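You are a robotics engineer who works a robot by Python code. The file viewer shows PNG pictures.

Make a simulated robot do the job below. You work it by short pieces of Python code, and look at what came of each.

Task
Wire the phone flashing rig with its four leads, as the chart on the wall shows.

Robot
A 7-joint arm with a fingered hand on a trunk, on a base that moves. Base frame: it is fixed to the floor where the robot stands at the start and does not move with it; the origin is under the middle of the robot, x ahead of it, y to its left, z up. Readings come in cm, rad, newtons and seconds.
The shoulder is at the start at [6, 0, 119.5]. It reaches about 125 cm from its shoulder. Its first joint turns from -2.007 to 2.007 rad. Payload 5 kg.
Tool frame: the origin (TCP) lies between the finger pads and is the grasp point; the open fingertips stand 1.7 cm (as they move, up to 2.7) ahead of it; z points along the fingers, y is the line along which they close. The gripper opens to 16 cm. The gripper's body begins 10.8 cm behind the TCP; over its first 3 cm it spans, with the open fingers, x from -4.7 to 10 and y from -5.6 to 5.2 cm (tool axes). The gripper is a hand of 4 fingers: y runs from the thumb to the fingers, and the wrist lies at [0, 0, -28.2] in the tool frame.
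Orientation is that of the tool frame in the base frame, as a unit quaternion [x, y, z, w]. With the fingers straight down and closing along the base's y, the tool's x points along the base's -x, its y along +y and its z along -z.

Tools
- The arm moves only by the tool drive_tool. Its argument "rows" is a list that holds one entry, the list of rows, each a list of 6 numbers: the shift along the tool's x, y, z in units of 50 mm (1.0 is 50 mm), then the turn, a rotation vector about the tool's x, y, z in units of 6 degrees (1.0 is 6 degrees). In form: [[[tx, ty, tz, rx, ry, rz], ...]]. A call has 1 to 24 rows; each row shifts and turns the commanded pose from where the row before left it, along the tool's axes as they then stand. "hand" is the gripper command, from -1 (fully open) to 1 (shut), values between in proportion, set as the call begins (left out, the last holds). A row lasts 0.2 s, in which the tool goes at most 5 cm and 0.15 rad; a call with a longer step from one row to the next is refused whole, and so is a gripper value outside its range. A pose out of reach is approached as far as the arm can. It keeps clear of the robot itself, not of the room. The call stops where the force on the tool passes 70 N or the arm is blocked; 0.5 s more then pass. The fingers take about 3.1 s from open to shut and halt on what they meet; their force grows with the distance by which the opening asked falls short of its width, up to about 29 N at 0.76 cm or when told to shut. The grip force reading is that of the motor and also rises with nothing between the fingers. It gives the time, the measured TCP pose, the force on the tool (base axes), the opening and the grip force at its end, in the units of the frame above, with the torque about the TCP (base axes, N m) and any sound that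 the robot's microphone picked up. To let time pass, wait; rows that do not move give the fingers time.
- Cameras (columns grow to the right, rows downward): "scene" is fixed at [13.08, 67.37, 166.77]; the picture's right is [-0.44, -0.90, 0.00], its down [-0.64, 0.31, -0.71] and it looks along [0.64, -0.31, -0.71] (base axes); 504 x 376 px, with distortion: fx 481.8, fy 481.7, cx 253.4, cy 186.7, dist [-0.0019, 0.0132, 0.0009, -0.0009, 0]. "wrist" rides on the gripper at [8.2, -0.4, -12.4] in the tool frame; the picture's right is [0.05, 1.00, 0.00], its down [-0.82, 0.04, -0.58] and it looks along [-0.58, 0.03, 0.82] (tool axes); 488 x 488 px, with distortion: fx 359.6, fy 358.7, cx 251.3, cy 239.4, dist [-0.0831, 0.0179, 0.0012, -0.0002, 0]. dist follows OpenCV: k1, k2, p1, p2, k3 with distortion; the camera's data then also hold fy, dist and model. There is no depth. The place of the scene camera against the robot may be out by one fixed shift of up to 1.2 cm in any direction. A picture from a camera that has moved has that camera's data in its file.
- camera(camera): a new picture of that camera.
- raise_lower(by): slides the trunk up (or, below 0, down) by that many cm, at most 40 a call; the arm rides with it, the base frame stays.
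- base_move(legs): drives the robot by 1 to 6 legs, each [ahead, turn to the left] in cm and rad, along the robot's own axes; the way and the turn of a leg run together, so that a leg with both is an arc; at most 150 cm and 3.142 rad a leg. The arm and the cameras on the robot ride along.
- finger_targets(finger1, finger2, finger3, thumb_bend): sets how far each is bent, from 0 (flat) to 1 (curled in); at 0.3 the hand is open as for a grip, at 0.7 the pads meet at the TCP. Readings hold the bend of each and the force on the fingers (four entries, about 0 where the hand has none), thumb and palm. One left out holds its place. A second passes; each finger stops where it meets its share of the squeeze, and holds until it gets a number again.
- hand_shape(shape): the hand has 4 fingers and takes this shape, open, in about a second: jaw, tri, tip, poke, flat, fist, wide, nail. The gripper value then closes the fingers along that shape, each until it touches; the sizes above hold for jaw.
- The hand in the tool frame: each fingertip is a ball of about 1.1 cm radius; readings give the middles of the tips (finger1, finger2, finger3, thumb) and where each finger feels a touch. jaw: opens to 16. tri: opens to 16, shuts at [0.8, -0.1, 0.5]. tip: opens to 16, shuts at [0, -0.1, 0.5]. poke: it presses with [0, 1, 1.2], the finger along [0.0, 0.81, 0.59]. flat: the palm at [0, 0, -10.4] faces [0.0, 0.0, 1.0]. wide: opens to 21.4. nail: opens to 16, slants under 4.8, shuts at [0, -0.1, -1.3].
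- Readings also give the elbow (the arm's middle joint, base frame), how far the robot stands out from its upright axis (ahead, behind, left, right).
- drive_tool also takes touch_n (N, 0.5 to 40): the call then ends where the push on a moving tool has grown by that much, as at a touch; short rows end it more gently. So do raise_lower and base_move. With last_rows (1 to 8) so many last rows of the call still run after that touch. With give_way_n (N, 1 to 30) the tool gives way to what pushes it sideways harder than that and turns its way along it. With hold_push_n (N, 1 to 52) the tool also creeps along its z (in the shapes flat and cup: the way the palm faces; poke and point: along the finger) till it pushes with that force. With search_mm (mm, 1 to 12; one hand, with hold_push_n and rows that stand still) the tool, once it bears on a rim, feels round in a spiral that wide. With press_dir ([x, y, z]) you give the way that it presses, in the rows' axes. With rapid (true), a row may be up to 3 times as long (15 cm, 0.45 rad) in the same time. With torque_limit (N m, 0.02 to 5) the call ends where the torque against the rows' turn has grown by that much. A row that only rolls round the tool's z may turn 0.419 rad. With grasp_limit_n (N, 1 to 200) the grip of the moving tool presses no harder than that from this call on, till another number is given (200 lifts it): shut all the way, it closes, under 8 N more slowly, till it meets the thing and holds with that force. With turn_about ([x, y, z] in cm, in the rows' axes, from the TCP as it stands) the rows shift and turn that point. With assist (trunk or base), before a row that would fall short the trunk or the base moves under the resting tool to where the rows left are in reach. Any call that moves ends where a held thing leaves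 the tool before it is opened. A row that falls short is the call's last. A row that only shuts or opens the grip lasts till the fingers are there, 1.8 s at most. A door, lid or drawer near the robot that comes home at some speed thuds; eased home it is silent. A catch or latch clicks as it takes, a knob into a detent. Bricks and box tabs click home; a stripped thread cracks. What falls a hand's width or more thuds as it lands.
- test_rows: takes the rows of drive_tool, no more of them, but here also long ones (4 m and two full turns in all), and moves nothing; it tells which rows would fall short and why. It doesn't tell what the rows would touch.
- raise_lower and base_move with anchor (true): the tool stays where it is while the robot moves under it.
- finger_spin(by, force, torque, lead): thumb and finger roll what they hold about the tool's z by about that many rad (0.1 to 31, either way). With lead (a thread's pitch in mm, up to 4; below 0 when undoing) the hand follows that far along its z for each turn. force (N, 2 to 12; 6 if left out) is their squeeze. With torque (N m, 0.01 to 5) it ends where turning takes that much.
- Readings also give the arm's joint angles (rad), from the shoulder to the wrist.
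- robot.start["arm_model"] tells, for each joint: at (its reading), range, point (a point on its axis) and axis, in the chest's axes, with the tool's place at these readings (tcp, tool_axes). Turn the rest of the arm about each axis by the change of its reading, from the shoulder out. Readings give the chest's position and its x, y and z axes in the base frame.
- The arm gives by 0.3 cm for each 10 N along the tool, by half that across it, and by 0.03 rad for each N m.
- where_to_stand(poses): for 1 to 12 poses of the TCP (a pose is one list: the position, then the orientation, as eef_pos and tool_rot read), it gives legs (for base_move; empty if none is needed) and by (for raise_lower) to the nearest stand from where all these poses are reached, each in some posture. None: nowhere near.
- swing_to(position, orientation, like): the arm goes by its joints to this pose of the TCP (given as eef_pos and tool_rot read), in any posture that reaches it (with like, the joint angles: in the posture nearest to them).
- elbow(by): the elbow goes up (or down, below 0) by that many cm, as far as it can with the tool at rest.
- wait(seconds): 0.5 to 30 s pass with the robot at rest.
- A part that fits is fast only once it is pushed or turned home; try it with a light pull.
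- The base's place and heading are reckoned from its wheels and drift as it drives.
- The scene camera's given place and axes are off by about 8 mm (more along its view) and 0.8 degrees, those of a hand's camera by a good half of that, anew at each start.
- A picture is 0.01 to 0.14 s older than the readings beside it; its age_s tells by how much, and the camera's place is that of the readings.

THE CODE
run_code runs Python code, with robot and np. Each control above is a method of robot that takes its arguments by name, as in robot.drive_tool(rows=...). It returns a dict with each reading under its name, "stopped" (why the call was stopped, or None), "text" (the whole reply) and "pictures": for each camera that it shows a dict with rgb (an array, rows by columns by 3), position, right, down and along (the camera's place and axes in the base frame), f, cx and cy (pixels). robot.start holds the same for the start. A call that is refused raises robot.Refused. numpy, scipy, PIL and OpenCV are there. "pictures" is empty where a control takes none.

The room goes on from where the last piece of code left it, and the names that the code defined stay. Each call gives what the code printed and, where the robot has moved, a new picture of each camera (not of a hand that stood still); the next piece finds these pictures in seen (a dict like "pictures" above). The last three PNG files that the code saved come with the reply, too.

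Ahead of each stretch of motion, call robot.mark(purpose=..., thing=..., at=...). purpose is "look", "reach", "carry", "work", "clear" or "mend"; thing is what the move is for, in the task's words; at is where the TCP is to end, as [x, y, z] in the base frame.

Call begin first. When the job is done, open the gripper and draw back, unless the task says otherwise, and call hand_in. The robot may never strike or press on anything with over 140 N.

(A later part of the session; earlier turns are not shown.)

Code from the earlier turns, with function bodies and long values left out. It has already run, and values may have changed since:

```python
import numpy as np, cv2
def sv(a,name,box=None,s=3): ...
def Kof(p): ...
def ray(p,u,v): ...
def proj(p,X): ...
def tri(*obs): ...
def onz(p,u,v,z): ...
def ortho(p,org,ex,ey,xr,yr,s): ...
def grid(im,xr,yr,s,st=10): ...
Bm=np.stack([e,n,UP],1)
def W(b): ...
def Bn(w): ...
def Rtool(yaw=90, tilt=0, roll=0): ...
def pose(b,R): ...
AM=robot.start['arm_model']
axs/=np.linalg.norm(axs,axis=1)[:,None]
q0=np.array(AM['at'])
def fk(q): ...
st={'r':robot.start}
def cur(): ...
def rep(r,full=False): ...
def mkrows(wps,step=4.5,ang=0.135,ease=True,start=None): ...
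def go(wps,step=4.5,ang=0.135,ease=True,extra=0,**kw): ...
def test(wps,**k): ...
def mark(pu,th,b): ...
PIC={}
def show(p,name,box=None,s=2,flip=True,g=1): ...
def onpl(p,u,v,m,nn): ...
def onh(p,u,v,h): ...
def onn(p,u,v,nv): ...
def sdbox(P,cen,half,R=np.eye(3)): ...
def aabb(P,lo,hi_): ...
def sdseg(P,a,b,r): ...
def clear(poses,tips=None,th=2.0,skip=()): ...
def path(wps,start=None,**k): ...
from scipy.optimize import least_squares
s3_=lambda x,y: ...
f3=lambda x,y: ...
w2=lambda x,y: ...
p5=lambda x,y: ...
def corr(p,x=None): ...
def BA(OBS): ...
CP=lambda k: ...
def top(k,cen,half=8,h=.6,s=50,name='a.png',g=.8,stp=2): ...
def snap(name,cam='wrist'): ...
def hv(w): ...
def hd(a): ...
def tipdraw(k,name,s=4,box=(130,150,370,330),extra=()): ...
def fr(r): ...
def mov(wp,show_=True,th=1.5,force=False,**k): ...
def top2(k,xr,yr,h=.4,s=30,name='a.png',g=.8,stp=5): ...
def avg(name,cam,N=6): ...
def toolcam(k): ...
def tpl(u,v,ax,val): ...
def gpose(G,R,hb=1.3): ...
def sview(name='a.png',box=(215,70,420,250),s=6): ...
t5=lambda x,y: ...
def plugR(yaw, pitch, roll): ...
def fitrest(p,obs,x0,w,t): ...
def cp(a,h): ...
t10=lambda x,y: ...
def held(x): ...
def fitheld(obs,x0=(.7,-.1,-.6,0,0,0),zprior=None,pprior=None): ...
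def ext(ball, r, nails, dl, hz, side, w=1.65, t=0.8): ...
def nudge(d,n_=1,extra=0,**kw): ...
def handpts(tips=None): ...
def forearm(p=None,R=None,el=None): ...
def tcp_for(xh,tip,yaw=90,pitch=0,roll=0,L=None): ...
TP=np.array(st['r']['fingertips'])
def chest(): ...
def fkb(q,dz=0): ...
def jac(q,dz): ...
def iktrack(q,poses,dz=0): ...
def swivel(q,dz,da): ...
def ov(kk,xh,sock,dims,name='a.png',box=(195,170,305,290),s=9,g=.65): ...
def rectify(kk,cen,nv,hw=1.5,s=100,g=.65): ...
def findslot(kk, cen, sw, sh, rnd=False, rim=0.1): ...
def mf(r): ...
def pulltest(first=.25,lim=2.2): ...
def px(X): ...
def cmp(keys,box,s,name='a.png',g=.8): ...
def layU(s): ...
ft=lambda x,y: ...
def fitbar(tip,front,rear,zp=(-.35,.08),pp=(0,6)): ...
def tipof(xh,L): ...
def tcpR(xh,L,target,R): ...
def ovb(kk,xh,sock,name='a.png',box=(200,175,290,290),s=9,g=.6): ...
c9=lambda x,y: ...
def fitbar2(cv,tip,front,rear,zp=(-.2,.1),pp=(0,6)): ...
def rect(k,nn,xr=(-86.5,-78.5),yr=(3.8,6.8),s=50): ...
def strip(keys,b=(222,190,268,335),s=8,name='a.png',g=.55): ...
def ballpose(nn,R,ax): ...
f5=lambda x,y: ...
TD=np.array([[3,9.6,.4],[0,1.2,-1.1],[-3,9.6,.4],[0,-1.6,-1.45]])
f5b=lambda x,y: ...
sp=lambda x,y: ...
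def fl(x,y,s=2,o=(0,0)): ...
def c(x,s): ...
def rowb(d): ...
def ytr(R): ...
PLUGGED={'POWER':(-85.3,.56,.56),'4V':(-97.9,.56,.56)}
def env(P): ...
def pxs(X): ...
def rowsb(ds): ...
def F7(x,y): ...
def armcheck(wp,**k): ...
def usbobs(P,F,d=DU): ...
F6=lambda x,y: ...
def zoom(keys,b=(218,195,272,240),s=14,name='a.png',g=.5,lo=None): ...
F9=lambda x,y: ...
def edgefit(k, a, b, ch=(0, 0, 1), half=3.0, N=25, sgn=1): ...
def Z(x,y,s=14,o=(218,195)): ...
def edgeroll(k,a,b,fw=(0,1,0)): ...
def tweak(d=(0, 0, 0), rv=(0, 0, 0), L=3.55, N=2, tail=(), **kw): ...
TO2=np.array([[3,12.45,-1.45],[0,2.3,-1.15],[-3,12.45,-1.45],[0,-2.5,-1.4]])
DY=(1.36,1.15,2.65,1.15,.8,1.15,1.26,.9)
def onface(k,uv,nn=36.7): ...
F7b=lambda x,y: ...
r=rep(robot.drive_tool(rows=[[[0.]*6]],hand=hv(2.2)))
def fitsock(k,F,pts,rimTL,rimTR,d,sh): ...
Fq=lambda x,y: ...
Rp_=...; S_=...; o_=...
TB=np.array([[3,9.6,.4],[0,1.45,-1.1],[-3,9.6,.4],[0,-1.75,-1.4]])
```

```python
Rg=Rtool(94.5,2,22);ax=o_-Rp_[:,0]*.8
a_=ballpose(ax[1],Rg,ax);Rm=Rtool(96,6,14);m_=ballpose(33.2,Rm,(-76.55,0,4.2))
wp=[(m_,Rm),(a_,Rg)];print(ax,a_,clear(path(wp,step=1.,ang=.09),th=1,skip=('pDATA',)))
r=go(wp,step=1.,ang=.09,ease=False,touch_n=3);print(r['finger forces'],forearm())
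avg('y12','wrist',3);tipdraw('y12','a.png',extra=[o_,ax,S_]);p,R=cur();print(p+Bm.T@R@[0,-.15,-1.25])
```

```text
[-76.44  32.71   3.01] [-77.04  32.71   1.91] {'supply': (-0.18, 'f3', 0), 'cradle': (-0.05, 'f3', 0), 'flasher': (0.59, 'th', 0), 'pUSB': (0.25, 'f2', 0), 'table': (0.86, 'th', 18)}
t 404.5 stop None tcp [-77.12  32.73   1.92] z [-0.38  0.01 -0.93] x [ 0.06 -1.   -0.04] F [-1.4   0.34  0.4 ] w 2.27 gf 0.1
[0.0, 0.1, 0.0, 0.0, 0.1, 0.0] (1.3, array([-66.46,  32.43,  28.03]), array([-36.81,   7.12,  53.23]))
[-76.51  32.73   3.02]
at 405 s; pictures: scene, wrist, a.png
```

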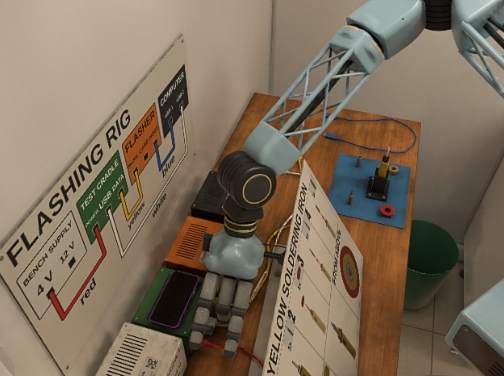

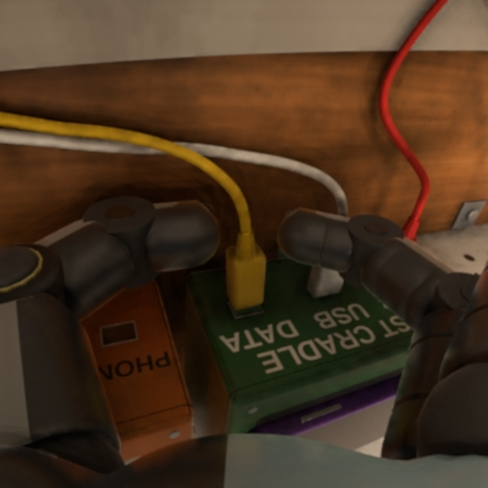

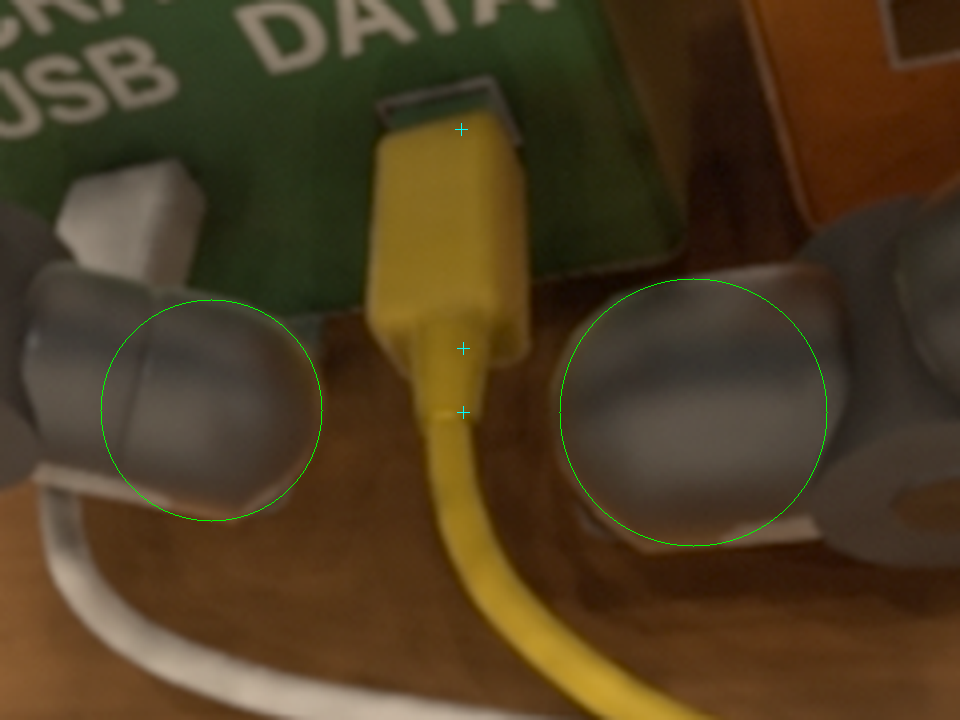

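```python
r=nudge([0,.25,.05],1)
r=rep(robot.drive_tool(rows=[[[0.]*6]*2],hand=1,grasp_limit_n=14));print(r['touch'],r['fingertips'],r['finger forces'],r['bend'])
avg('y13','wrist',3);tipdraw('y13','a.png',extra=[o_,ax,S_])
```

```text
t 405.1 stop None tcp [-77.08  33.01   1.72] z [-0.38  0.01 -0.93] x [ 0.06 -1.   -0.03] F [0.33 1.12 0.  ] w 2.27 gf 0.1
t 406.8 stop None tcp [-77.07  32.98   1.73] z [-0.38  0.01 -0.93] x [ 0.06 -1.   -0.03] F [-0.35 -1.68  0.3 ] w 0.79 gf 8.1
[None, [-0.48, 0.75, -1.42], None, [-0.52, -1.04, -1.17]] [[3.0, 10.42, 0.0], [-0.01, 1.21, -1.26], [-3.04, 10.79, -0.15], [0.05, -1.78, -1.33]] [0.0, 5.3, 0.1, 0.0, 5.5, 0.1] [0.17, 0.73, 0.16, 0.58]
at 407 s; pictures: scene, wrist, a.png
```

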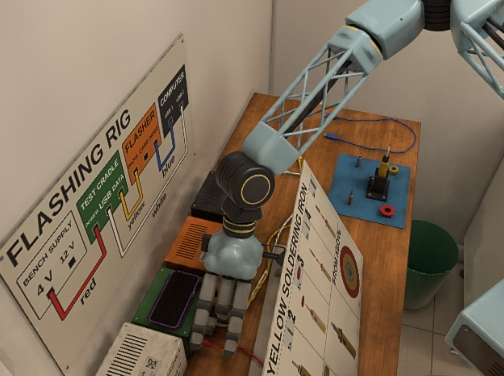

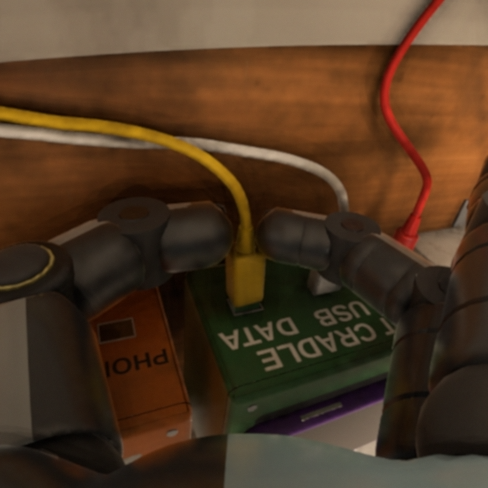

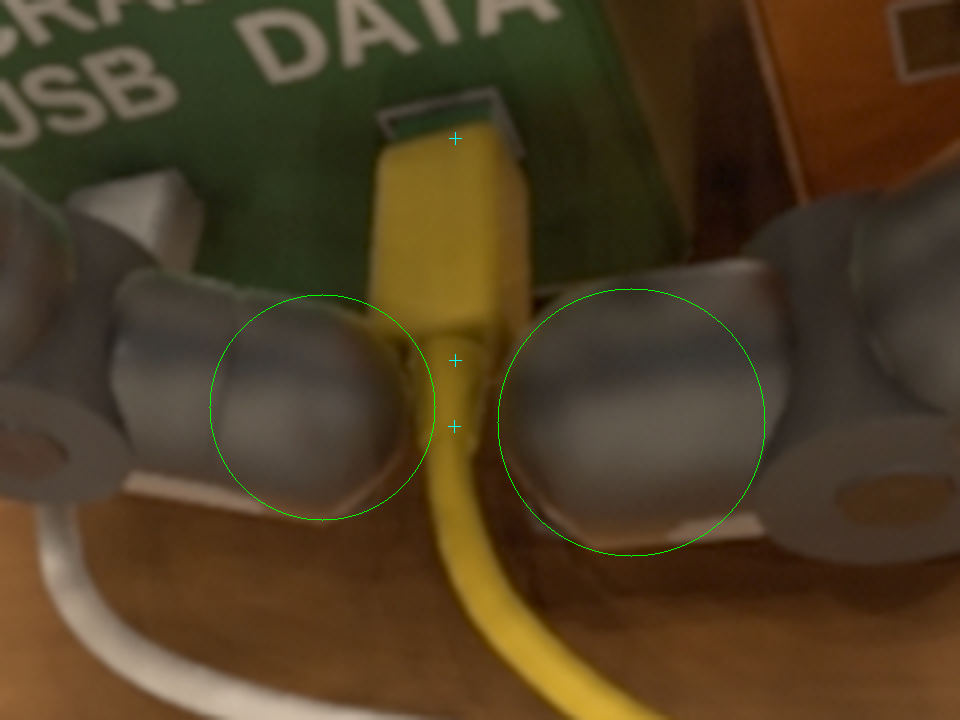

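```python
mark('work','yellow lead into CRADLE DATA',(-77.35,33.55,1.8))
r=nudge([-.27,0,.03],2);print(r['finger forces'])
r=rep(robot.finger_targets(finger1=0,finger3=0));print(r['finger forces'],r['bend'],r['touch'])
snap('y14')
r=nudge([0,.9,0],5,touch_n=14);print(r['finger forces'],r['touch'])
avg('y15','wrist',3);strip(['y13','y14','y15'],(200,160,290,280),5,g=.6)
```

```text
t 407.7 stop None tcp [-77.42  32.81   2.  ] z [-0.38  0.01 -0.93] x [ 0.06 -1.   -0.03] F [ 0.92 -3.79  0.2 ] w 0.69 gf 14.2
[0.0, 7.2, 0.0, 0.1, 8.5, 0.0]
t 408.6 stop None tcp [-77.44  32.78   2.  ] z [-0.38  0.01 -0.93] x [ 0.06 -1.   -0.03] F [ 0.82 -4.56  0.  ] w 11.17 gf 9.5
[0.0, 9.1, 0.1, 0.0, 9.7, 0.0] [0.17, 0.74, 0.11, 0.58] [None, [-0.62, 0.63, -1.44], None, [-0.46, -0.84, -1.12]]
t 409.8 stop None tcp [-77.49  33.31   1.96] z [-0.38  0.01 -0.93] x [ 0.06 -1.   -0.04] F [ -0.21 -12.87  -0.2 ] w 11.16 gf 12.0
heard snap
[0.0, 12.4, 0.0, 0.1, 11.3, 0.1] [None, [-0.44, 0.61, -1.21], None, [-0.35, -0.96, -1.19]]
at 410 s; pictures: scene, wrist, a.png
```

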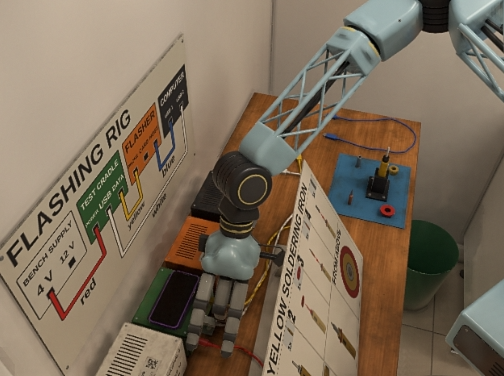

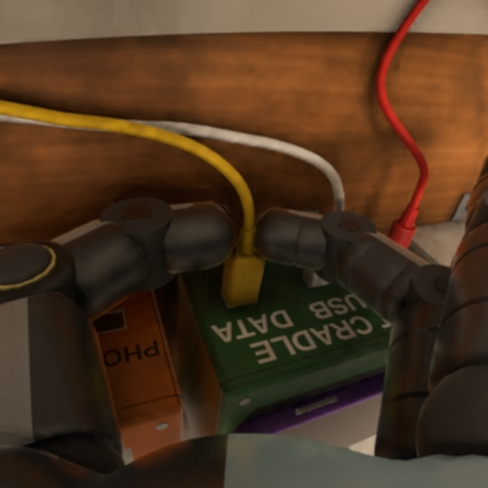

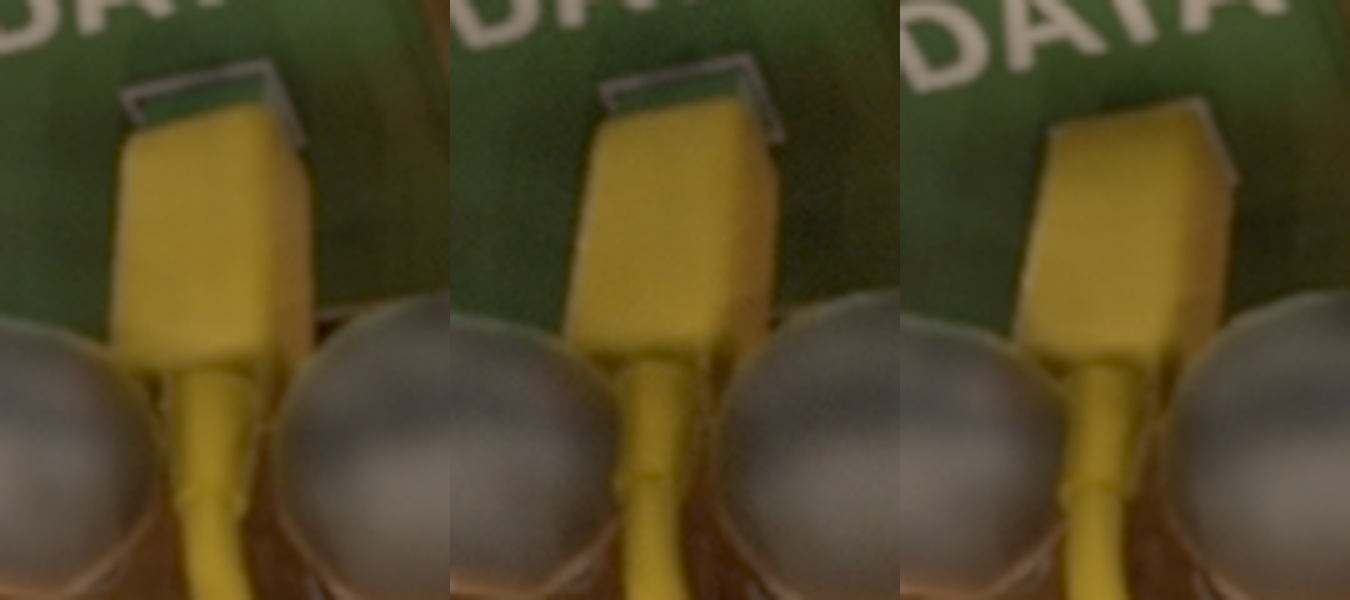

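```python
mark('work','light pull on the yellow plug in DATA',(-77.45,32.9,1.95))
r=pulltest(first=.55,lim=1.6);print(r['finger forces'],r['touch'])
avg('y16','wrist',2);strip(['y15','y16'],(200,160,290,280),5,g=.6)
```

```text
t 410.7 stop None tcp [-77.53  33.25   1.96] z [-0.38  0.01 -0.93] x [ 0.06 -1.   -0.03] F [-1.79 -2.34 -1.9 ] w 11.1 gf 8.4
mean [-1.38 -1.72 -1.51]
t 411.4 stop None tcp [-77.45  33.15   1.97] z [-0.38  0.01 -0.93] x [ 0.06 -1.   -0.03] F [-1.39  0.62  0.4 ] w 11.04 gf 7.8
mean [-1.49 -0.29  0.12]
t 412.1 stop None tcp [-77.36  33.08   1.96] z [-0.38  0.01 -0.93] x [ 0.06 -1.   -0.03] F [ 0.99  1.73 -1.  ] w 11.04 gf 7.6
mean [-0.26  1.09 -0.64]
t 413.1 stop None tcp [-77.36  33.03   1.95] z [-0.38  0.01 -0.93] x [ 0.06 -1.   -0.03] F [-0.36  1.57 -0.2 ] w 11.03 gf 6.6
mean [ 0.24  1.92 -0.46]
[0.0, 6.5, 0.0, 0.1, 7.3, 0.0] [None, [-0.09, 0.21, -1.34], None, [-0.7, -0.86, -1.33]]
at 413 s; pictures: scene, wrist, a.png
```

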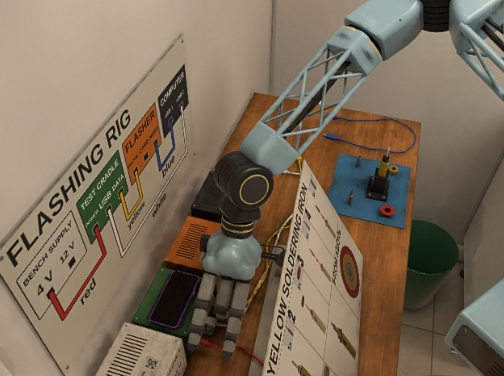

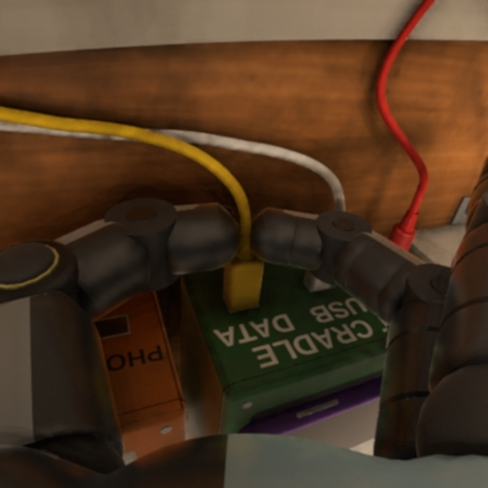

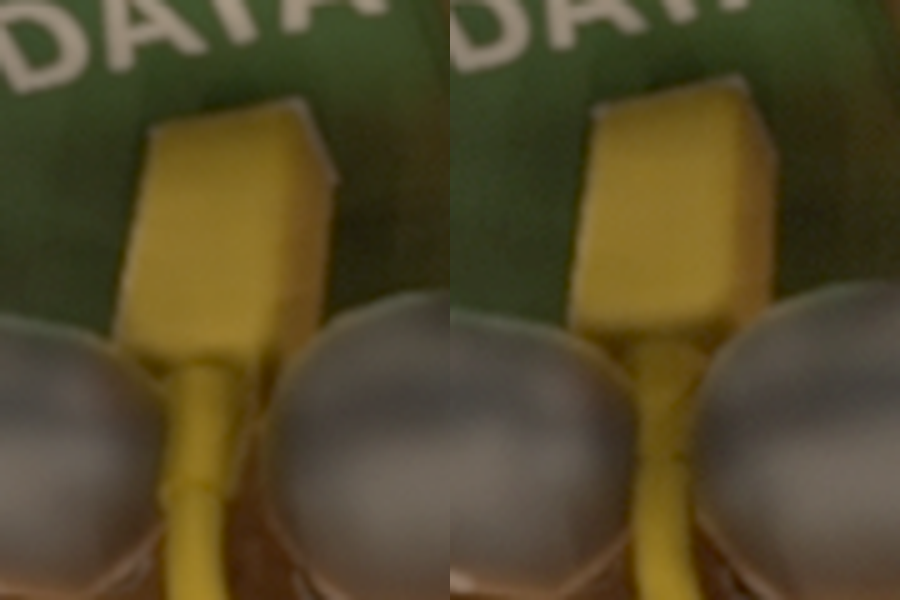

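```python
mark('clear','yellow lead',(-73,34.6,11))
r=rep(robot.drive_tool(rows=[[[0.]*6]],hand=hv(2.4)));print(r['fingertips'],r['finger forces'])
wp=[((-76.2,33.1,5.2),Rtool(94.5,0,21)),((-73,34.6,10.5),Rtool(94,-4,13)),((-60,35.4,13.5),Rtool(90,-4,4)),((-45,33,16),Rtool(70,-2,3))]
print(armcheck(wp));print(clear(path(wp),th=2))
```

```text
t 414.0 stop None tcp [-77.39  33.18   1.96] z [-0.38  0.01 -0.93] x [ 0.06 -1.   -0.04] F [ 0.49 -0.09 -0.9 ] w 2.49 gf 0.2
[[3.0, 12.29, -1.23], [0.0, 2.28, -1.2], [-3.03, 12.45, -1.56], [0.02, -2.49, -1.38]] [0.1, 0.0, 0.0, 0.1, 0.0, 0.0]
([1.6, 3.4, 7.8, 11.6, 12.8, 13.4, 14.0, 14.7, 15.9, 17.6, 18.6], array([ 0.51,  0.98,  1.08,  1.81, -0.95,  1.03, -0.94]), array([-34. ,  -6.4,  65.7]))
{'supply': (0.26, 'f3', 0), 'cradle': (0.69, 'f3', 0), 'flasher': (1.37, 'th', 4), 'table': (0.86, 'th', 0), 'pUSB': (0.46, 'f2', 0), 'pDATA': (0.6, 'th', 0), 'board': (1.51, 'cam', 10)}
at 414 s; pictures: scene, wrist
```

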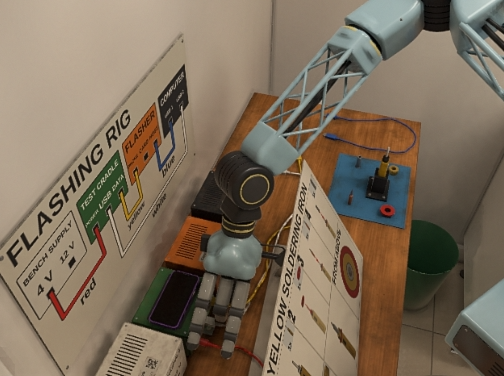

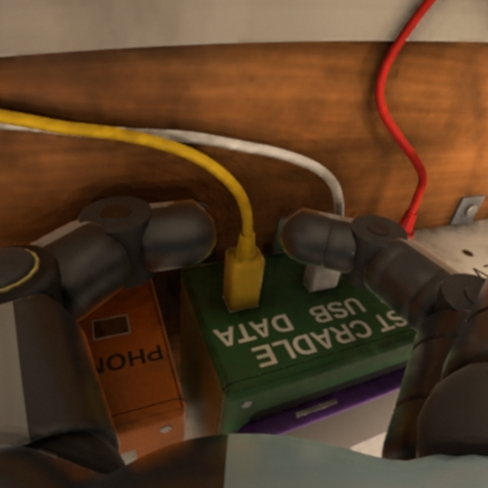

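```python
avg('s','scene',6);sv(PIC['s']['rgb'],'a.png',(230,80,380,330),5);top('s',(-36,28),30,.4,16,'c.png',stp=5)
```

```text
at 414 s; pictures: a.png, c.png
```

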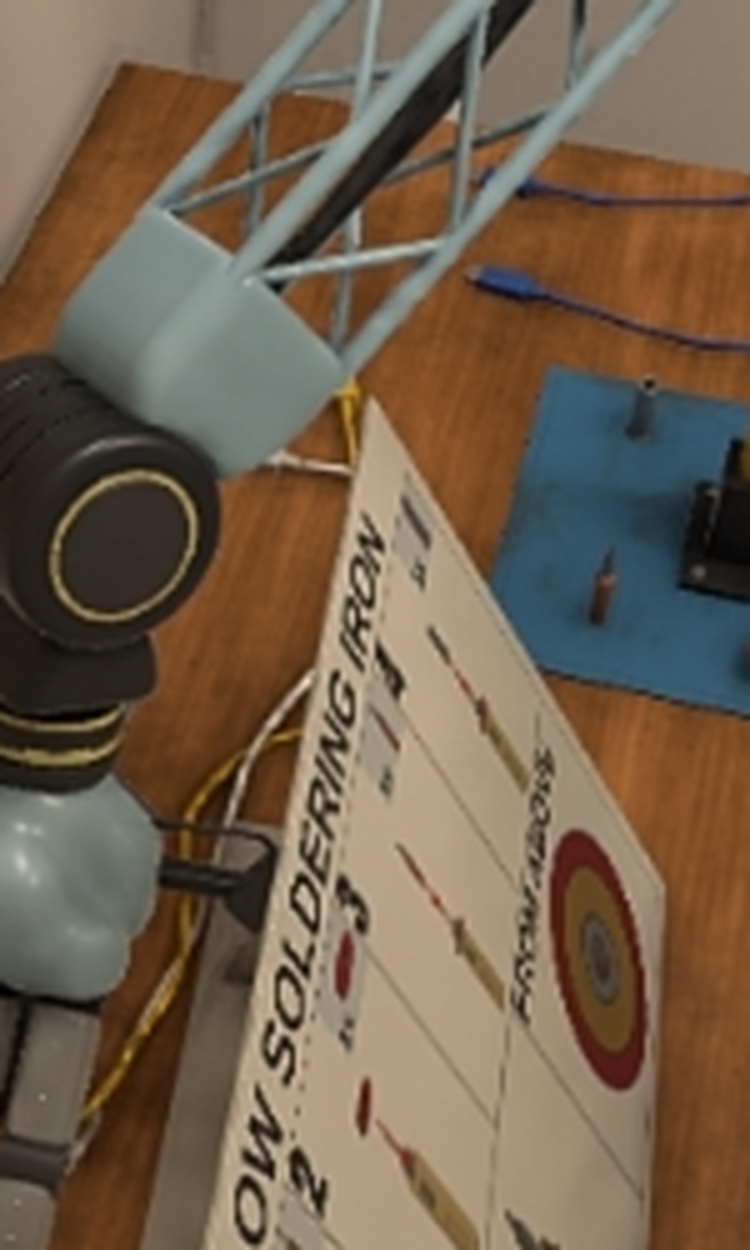

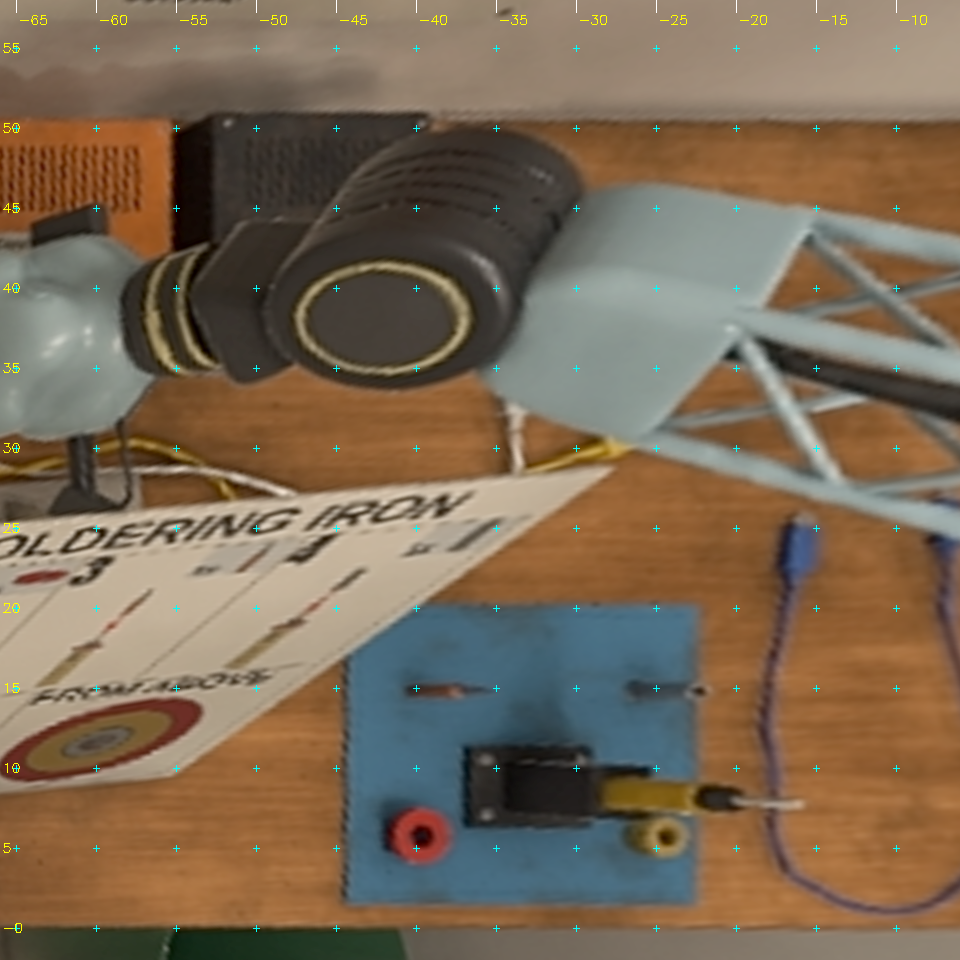

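```python
wp=[((-76.2,33.1,5.2),Rtool(94.5,0,21)),((-73,34.6,10.5),Rtool(94,-4,13)),((-59,35.4,14),Rtool(90,-4,4)),((-40,30,18),Rtool(80,-2,3))]
mark('reach','yellow lead',(-40,30,18))
r=mov(wp,th=2);print(r['joint angles'],Bn(r['elbow']))
avg('y17','wrist',4);avg('s','scene',4);show(PIC['y17'],'a.png',None,2,g=.8);top('y17',(-41,29),18,.4,30,'b.png',stp=2)
```

```text
clear {'supply': (0.26, 'f3', 0), 'cradle': (0.69, 'f3', 0), 'flasher': (1.37, 'th', 4), 'table': (0.86, 'th', 0), 'pUSB': (0.46, 'f2', 0), 'pDATA': (0.6, 'th', 0), 'board': (1.5, 'cam', 10)}
NOT MOVED
Traceback (most recent call last):
  File "code215", line 3, in <module>
    r=mov(wp,th=2);print(r['joint angles'],Bn(r['elbow']))
                         ~^^^^^^^^^^^^^^^^
TypeError: 'NoneType' object is not subscriptable
at 414 s; pictures: none, as the robot has not moved
```

```python
r=go(wp);print(r['joint angles'],Bn(r['elbow']))
avg('y17','wrist',4);avg('s','scene',4);show(PIC['y17'],'a.png',None,2,g=.8);top('y17',(-41,29),18,.4,30,'b.png',stp=2)
```

```text
t 416.8 stop None tcp [-39.94  30.21  17.99] z [-0.06 -0.02 -1.  ] x [-0.16 -0.99  0.03] F [ 0.73  0.68 -0.9 ] w 2.5 gf 0.0
[0.625, 0.984, 1.14, 1.805, -0.96, 1.096, -1.196] [-32.15 -10.56  66.13]
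at 417 s; pictures: scene, wrist, a.png, b.png
```

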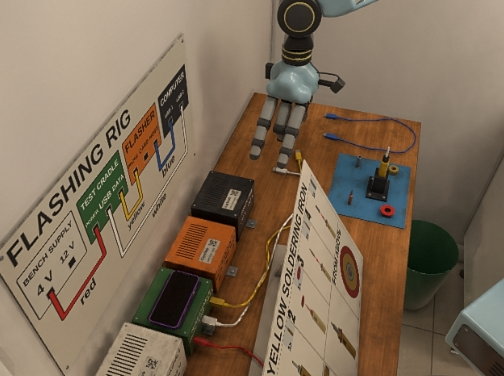

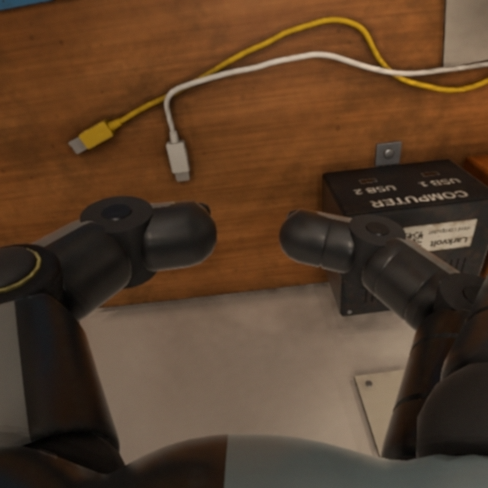

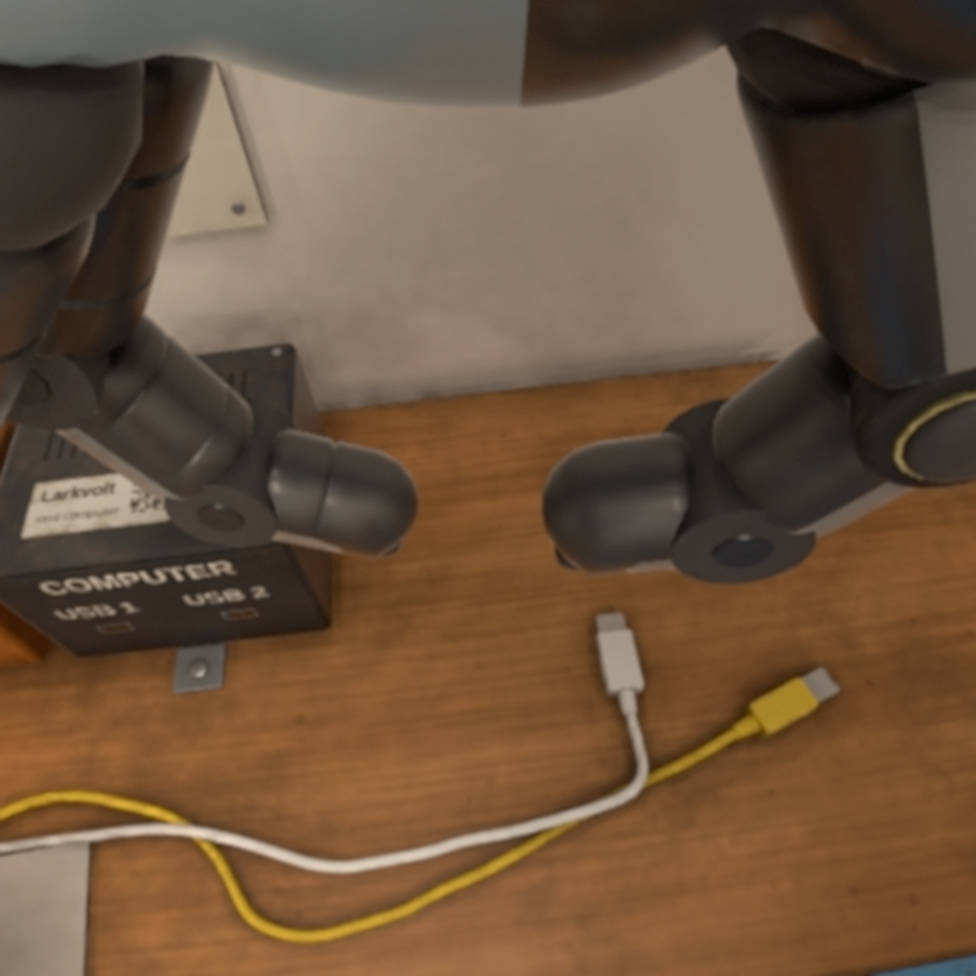

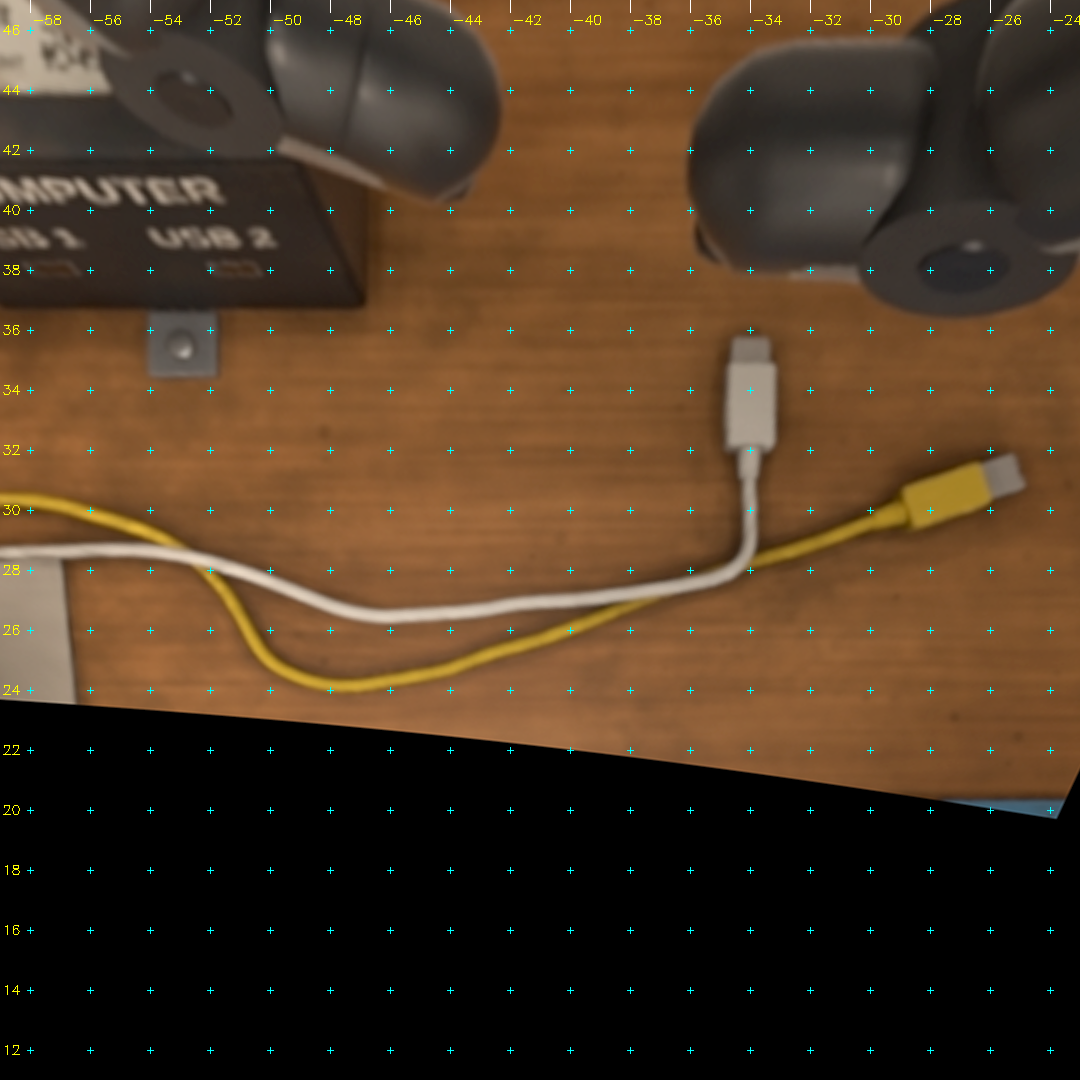

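```python
Gy=np.array([-28.75,30.1])+.45*np.array([np.cos(np.radians(19)),np.sin(np.radians(19))]);Rg=Rtool(19,10,2)
wp=[((-32,30,10),Rtool(42,5,2)),(gpose(Gy,Rg,3.9),Rg)]
print(armcheck(wp));mark('reach','yellow lead',gpose(Gy,Rg))
r=mov(wp,th=2)
avg('y18','wrist',3);top('y18',(-27.5,30.5),3.5,1.15,120,'a.png',stp=1);tipdraw('y18','b.png',extra=[(Gy[0],Gy[1],1.15)]);print(Gy)
```

```text
([22.4, 22.4, 22.3, 22.1, 21.7, 21.3, 20.9, 20.2, 19.3, 18.5, 18.1], array([ 0.45,  1.01,  0.68,  1.77, -1.21,  0.66, -0.04]), array([-33.3,  -4.5,  63.3]))
clear {}
t 419.3 stop None tcp [-28.24  29.93   2.8 ] z [ 0.15  0.08 -0.99] x [-0.93 -0.31 -0.17] F [-0.18 -0.98 -0.1 ] w 2.5 gf 0.1
[-28.32  30.25]
at 419 s; pictures: scene, wrist, a.png, b.png
```

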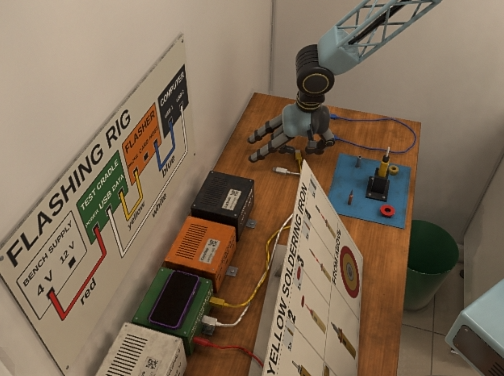

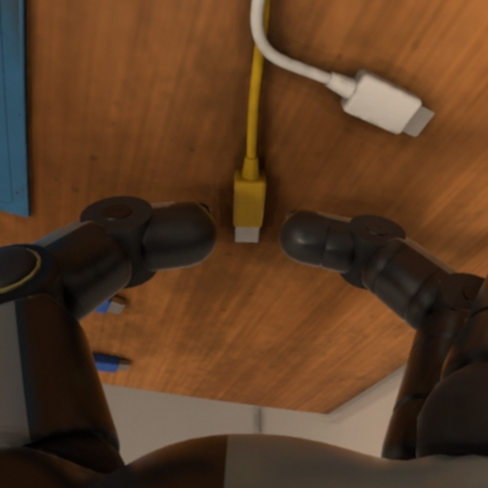

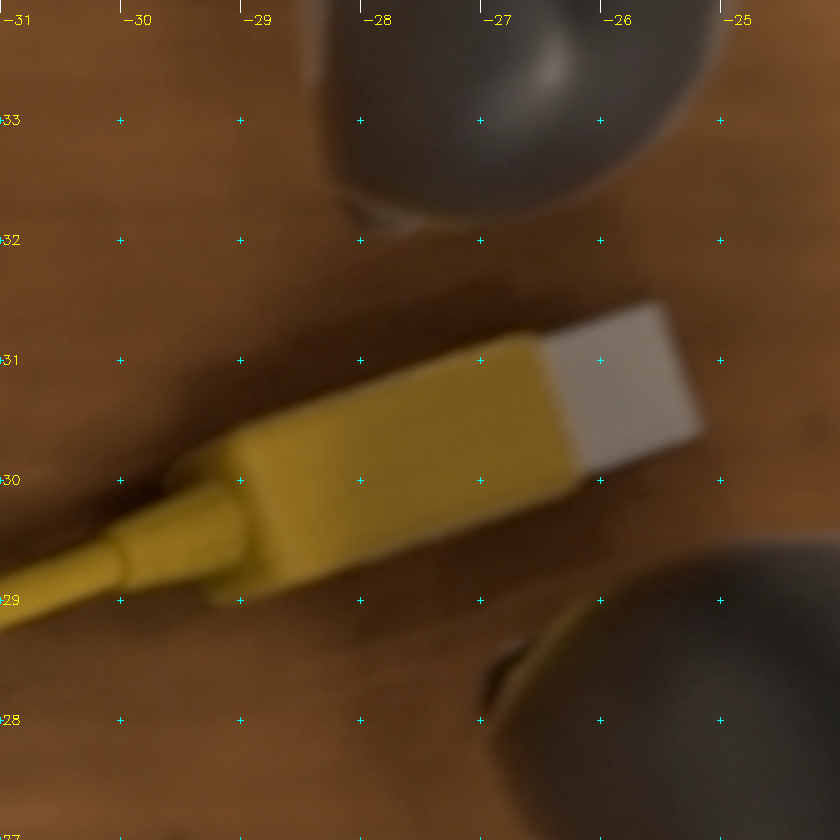

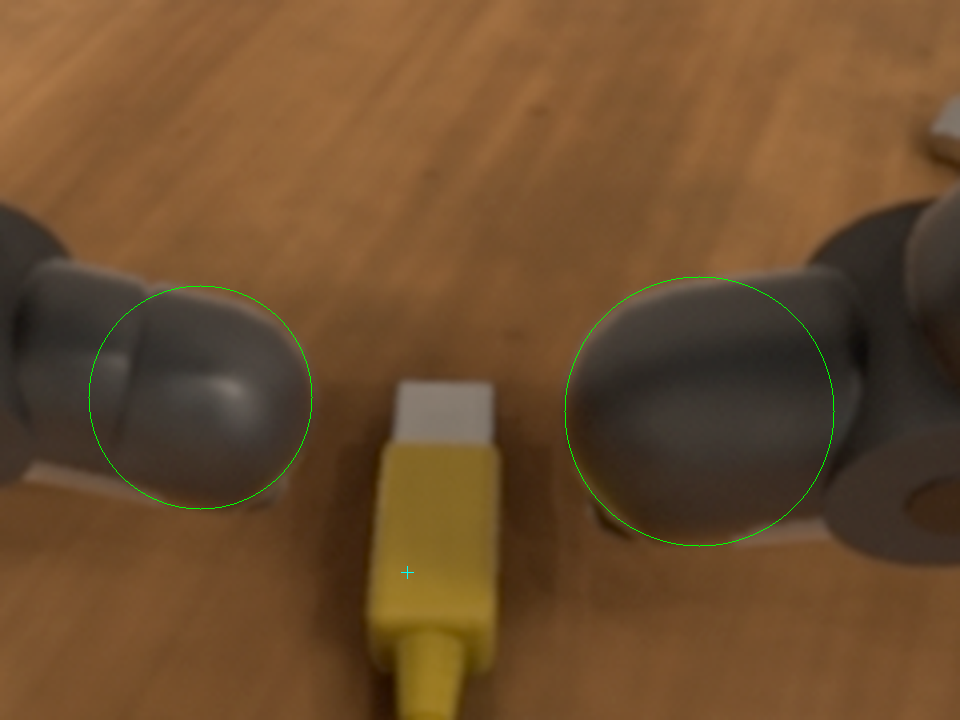

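```python
Gy=np.array([-28.44,29.9]);p,R=cur();pt=gpose(Gy,R);d_=pt-p;print(pt)
r=rep(robot.drive_tool(rows=[rowsb([(d_[0]/2,d_[1]/2,-.7),(d_[0]/2,d_[1]/2,-.7),(0,0,-.5),(0,0,-.5),(0,0,-.4),(0,0,-.4)])],touch_n=3))
snap('y19')
if cur()[0][2]<.5:
    r=rep(robot.drive_tool(rows=[[[0.]*6]*4],hand=1,grasp_limit_n=22,hold_push_n=3));print(r['touch'],r['fingertips'],r['finger forces'])
    snap('y20');strip(['y19','y20'],(190,190,300,335),7)
```

```text
[-28.29  30.14   0.02]
t 421.3 stop stopped in row 6: the force on the tool changed by as much as was asked; the commanded pose now lies on the row's line, as far along as the tool got tcp [-28.25  30.53   0.18] z [ 0.15  0.08 -0.98] x [-0.93 -0.32 -0.17] F [-0.01 -0.14 -0.1 ] w 2.45 gf 0.1
t 423.5 stop None tcp [-28.04  30.59   0.31] z [ 0.15  0.1  -0.98] x [-0.93 -0.31 -0.17] F [-1.71  1.55  6.1 ] w 0.91 gf 22.2
[[3.16, 11.38, 0.23], [-0.01, 0.55, -1.33], [-2.87, 9.84, 1.19], [0.01, -0.83, -1.42]] [[3.04, 11.46, -0.64], [-0.02, 1.29, -1.21], [-2.97, 9.85, 0.23], [-0.02, -1.76, -1.46]] [3.9, 18.2, 1.7, 0.0, 18.1, 0.0]
at 424 s; pictures: scene, wrist, a.png
```

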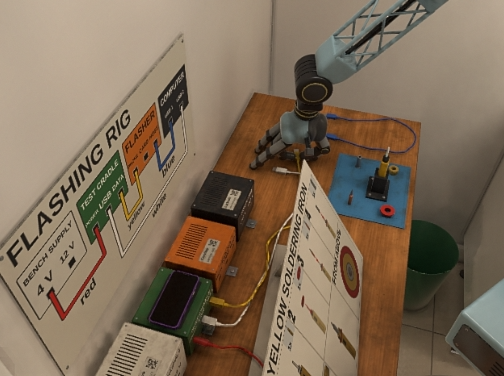

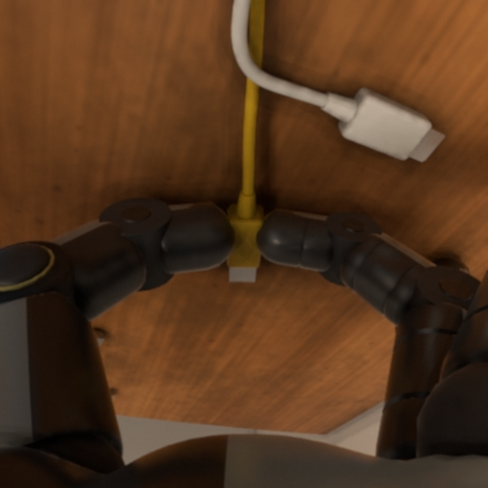

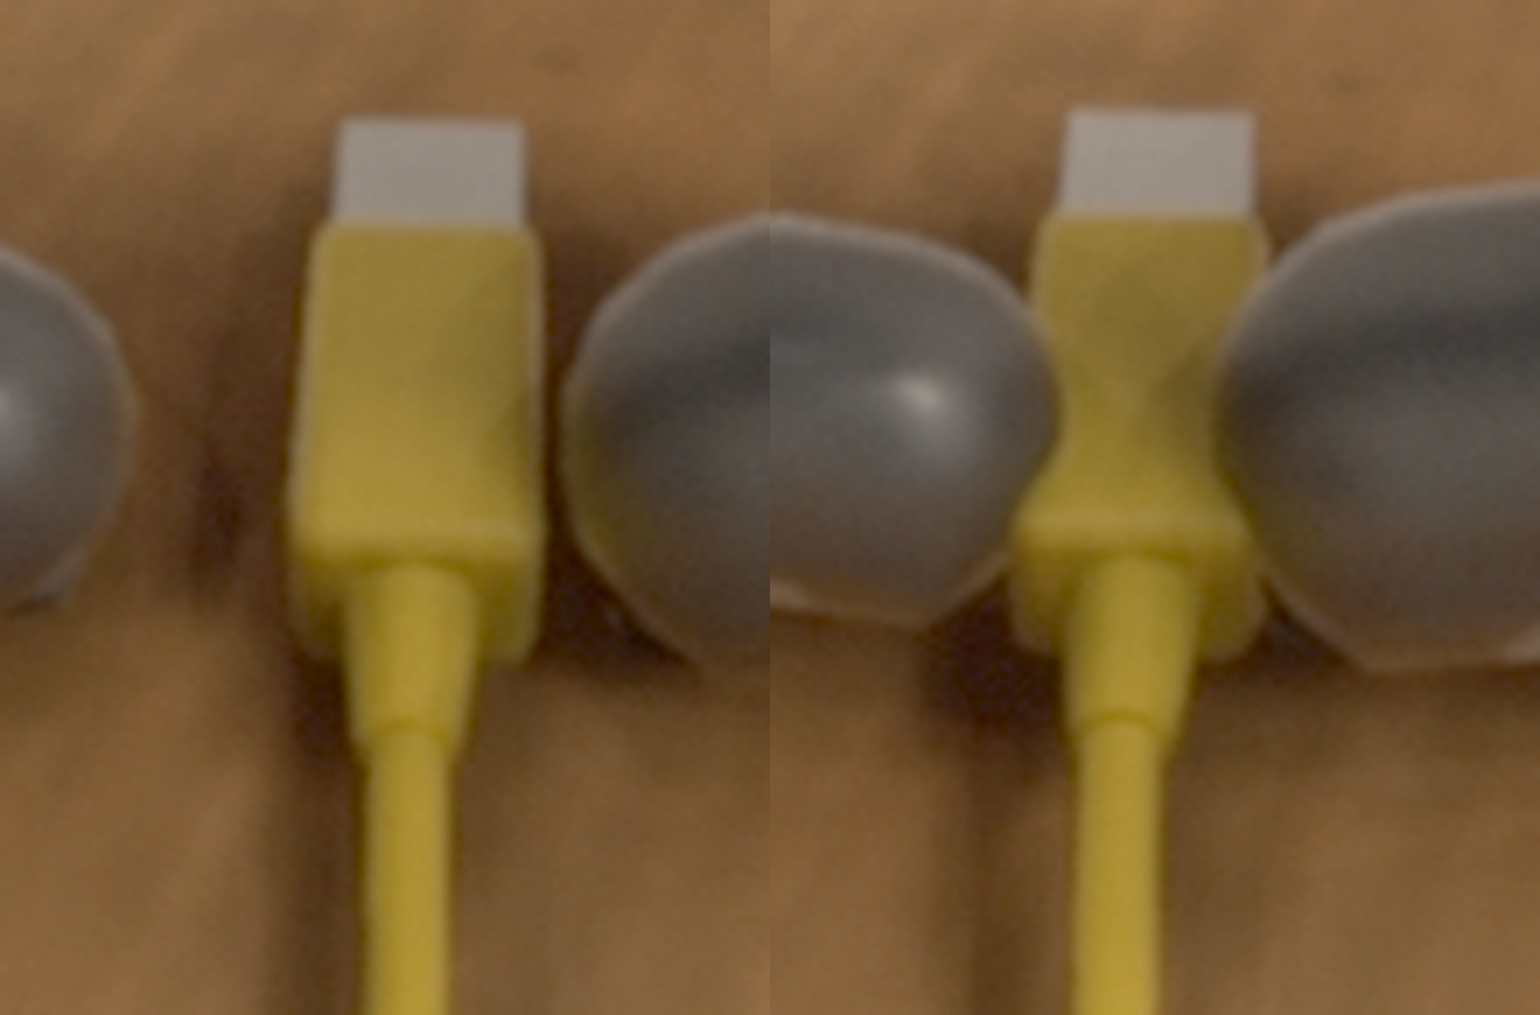

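```python
p,R=cur()
wp=[(p+[-.1,-.1,1.5],R),((-29.5,28.7,4.5),Rtool(38,7,3)),((-33,27.5,6),Rtool(82,4,3)),((-44,29.5,6),Rtool(96,0,3)),((-53,32.6,5),Rtool(98,-1,3)),((-66,32.7,4.6),Rtool(97,-1,3)),((-71.3,32.4,4.0),Rtool(95,4,3))]
print(clear(path(wp,step=3.5),tips=TD,th=1.5));print(armcheck(wp));print(robot.test_rows(rows=[mkrows(wp)[:24]])['text'][:60],len(mkrows(wp,step=3.5)))
for tl in (6,8,10,12):
    Rg=Rtool(93,tl,2);print(tl,clear([(np.array([-71.4,32.3,2.6]),Rg),(np.array([-71.4,33.3,2.6]),Rg)],tips=TP,th=1.5))
```

```text
{'table': (-1.25, 'f1', 0), 'computer': (1.13, 'f3', 45), 'flasher': (0.83, 'f3', 56), 'board': (1.02, 'cam', 50), 'cradle': (0.8, 'f3', 57), 'strut': (0.11, 'cam', 58), 'pDATA': (-0.12, 'f3', 58), 'pUSB': (-0.22, 'f3', 63)}
([17.7, 18.2, 19.1, 19.8, 20.2, 20.6, 20.9, 21.0, 21.0, 20.7, 18.7, 15.3, 12.1, 9.3, 7.0, 5.5, 5.3, 5.5, 4.9, 4.3], array([ 0.13,  1.07,  0.97,  2.05, -1.34,  0.77, -0.64]), array([-42.2,   7.8,  61.6]))
every row is in reach
fingertips at the last pose, as now be 21
6 {'cradle': (0.11, 'f3', 1), 'pPOWER': (0.66, 'f3', 1), 'pUSB': (1.15, 'f3', 0), 'pDATA': (0.59, 'f2', 1)}
8 {'cradle': (0.17, 'f3', 1), 'pPOWER': (0.73, 'f3', 0), 'pUSB': (1.2, 'f3', 0), 'pDATA': (0.63, 'f2', 1)}
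10 {'board': (0.75, 'wrist', 0), 'cradle': (0.23, 'f3', 1), 'pPOWER': (0.81, 'f3', 0), 'pUSB': (1.26, 'f3', 1), 'pDATA': (0.66, 'f2', 1)}
12 {'board': (0.02, 'wrist', 0), 'cradle': (0.3, 'f3', 1), 'pPOWER': (0.89, 'f3', 0), 'pUSB': (1.31, 'f3', 0), 'pDATA': (0.7, 'f2', 1)}
at 424 s; pictures: scene, wrist
```

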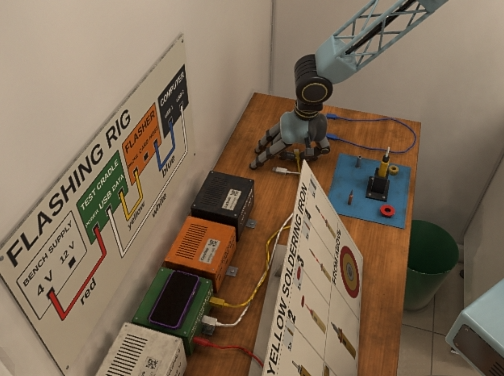

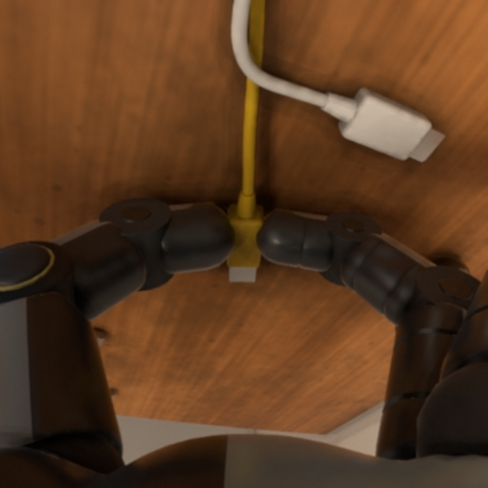

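```python
wp=[(p+[-.1,-.1,1.5],R),((-29.5,28.7,4.5),Rtool(38,7,3)),((-33,27.5,6),Rtool(82,4,3)),((-44,29.5,6),Rtool(96,0,3)),((-53,32.6,5.2),Rtool(98,-2,4)),((-66,32.7,5.2),Rtool(97,-3,5)),((-71.4,32.5,5.0),Rtool(95,0,5))]
cl=clear(path(wp,step=3.5),tips=TD,th=1.5,skip=('table',));print(cl)
if min(v[0] for v in cl.values())>.4:
    r=go(wp,step=3.5);print(r['touch'],r['finger forces'])
    snap('y21')
    r=rep(robot.finger_targets(finger1=0,finger3=0));print(r['bend'],r['finger forces'])
    avg('y22','wrist',3);show(PIC['y22'],'a.png',None,2,g=.7);strip(['y20','y22'],(190,170,300,335),6,'b.png')
    avg('s','scene',3);sv(PIC['s']['rgb'],'c.png',(180,120,340,350),5)
```

```text
{'computer': (1.13, 'f3', 45), 'flasher': (0.87, 'f3', 55), 'board': (1.07, 'cam', 50), 'cradle': (0.79, 'f3', 60), 'pDATA': (0.77, 'f3', 58), 'strut': (0.98, 'cam', 58), 'pUSB': (0.91, 'f3', 63)}
t 428.2 stop None tcp [-70.33  32.41   4.35] z [-0.08 -0.03 -1.  ] x [ 0.08 -1.    0.02] F [ 28.98 -11.87   9.2 ] w 3.33 gf 22.0
[None, [0.16, 0.68, -0.7], [-3.36, 5.91, 1.24], [0.07, -0.82, -0.99]] [0.1, 16.0, 33.1, 0.1, 16.7, 0.1]
t 429.9 stop None tcp [-71.27  32.47   4.61] z [-0.09 -0.02 -1.  ] x [ 0.09 -1.    0.02] F [ 8.6  -6.35  6.2 ] w 12.6 gf 25.0
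[0.05, 0.8, 0.55, 0.88] [0.0, 17.5, 11.5, 0.0, 19.6, 0.1]
at 430 s; pictures: scene, wrist, a.png, b.png, c.png
```

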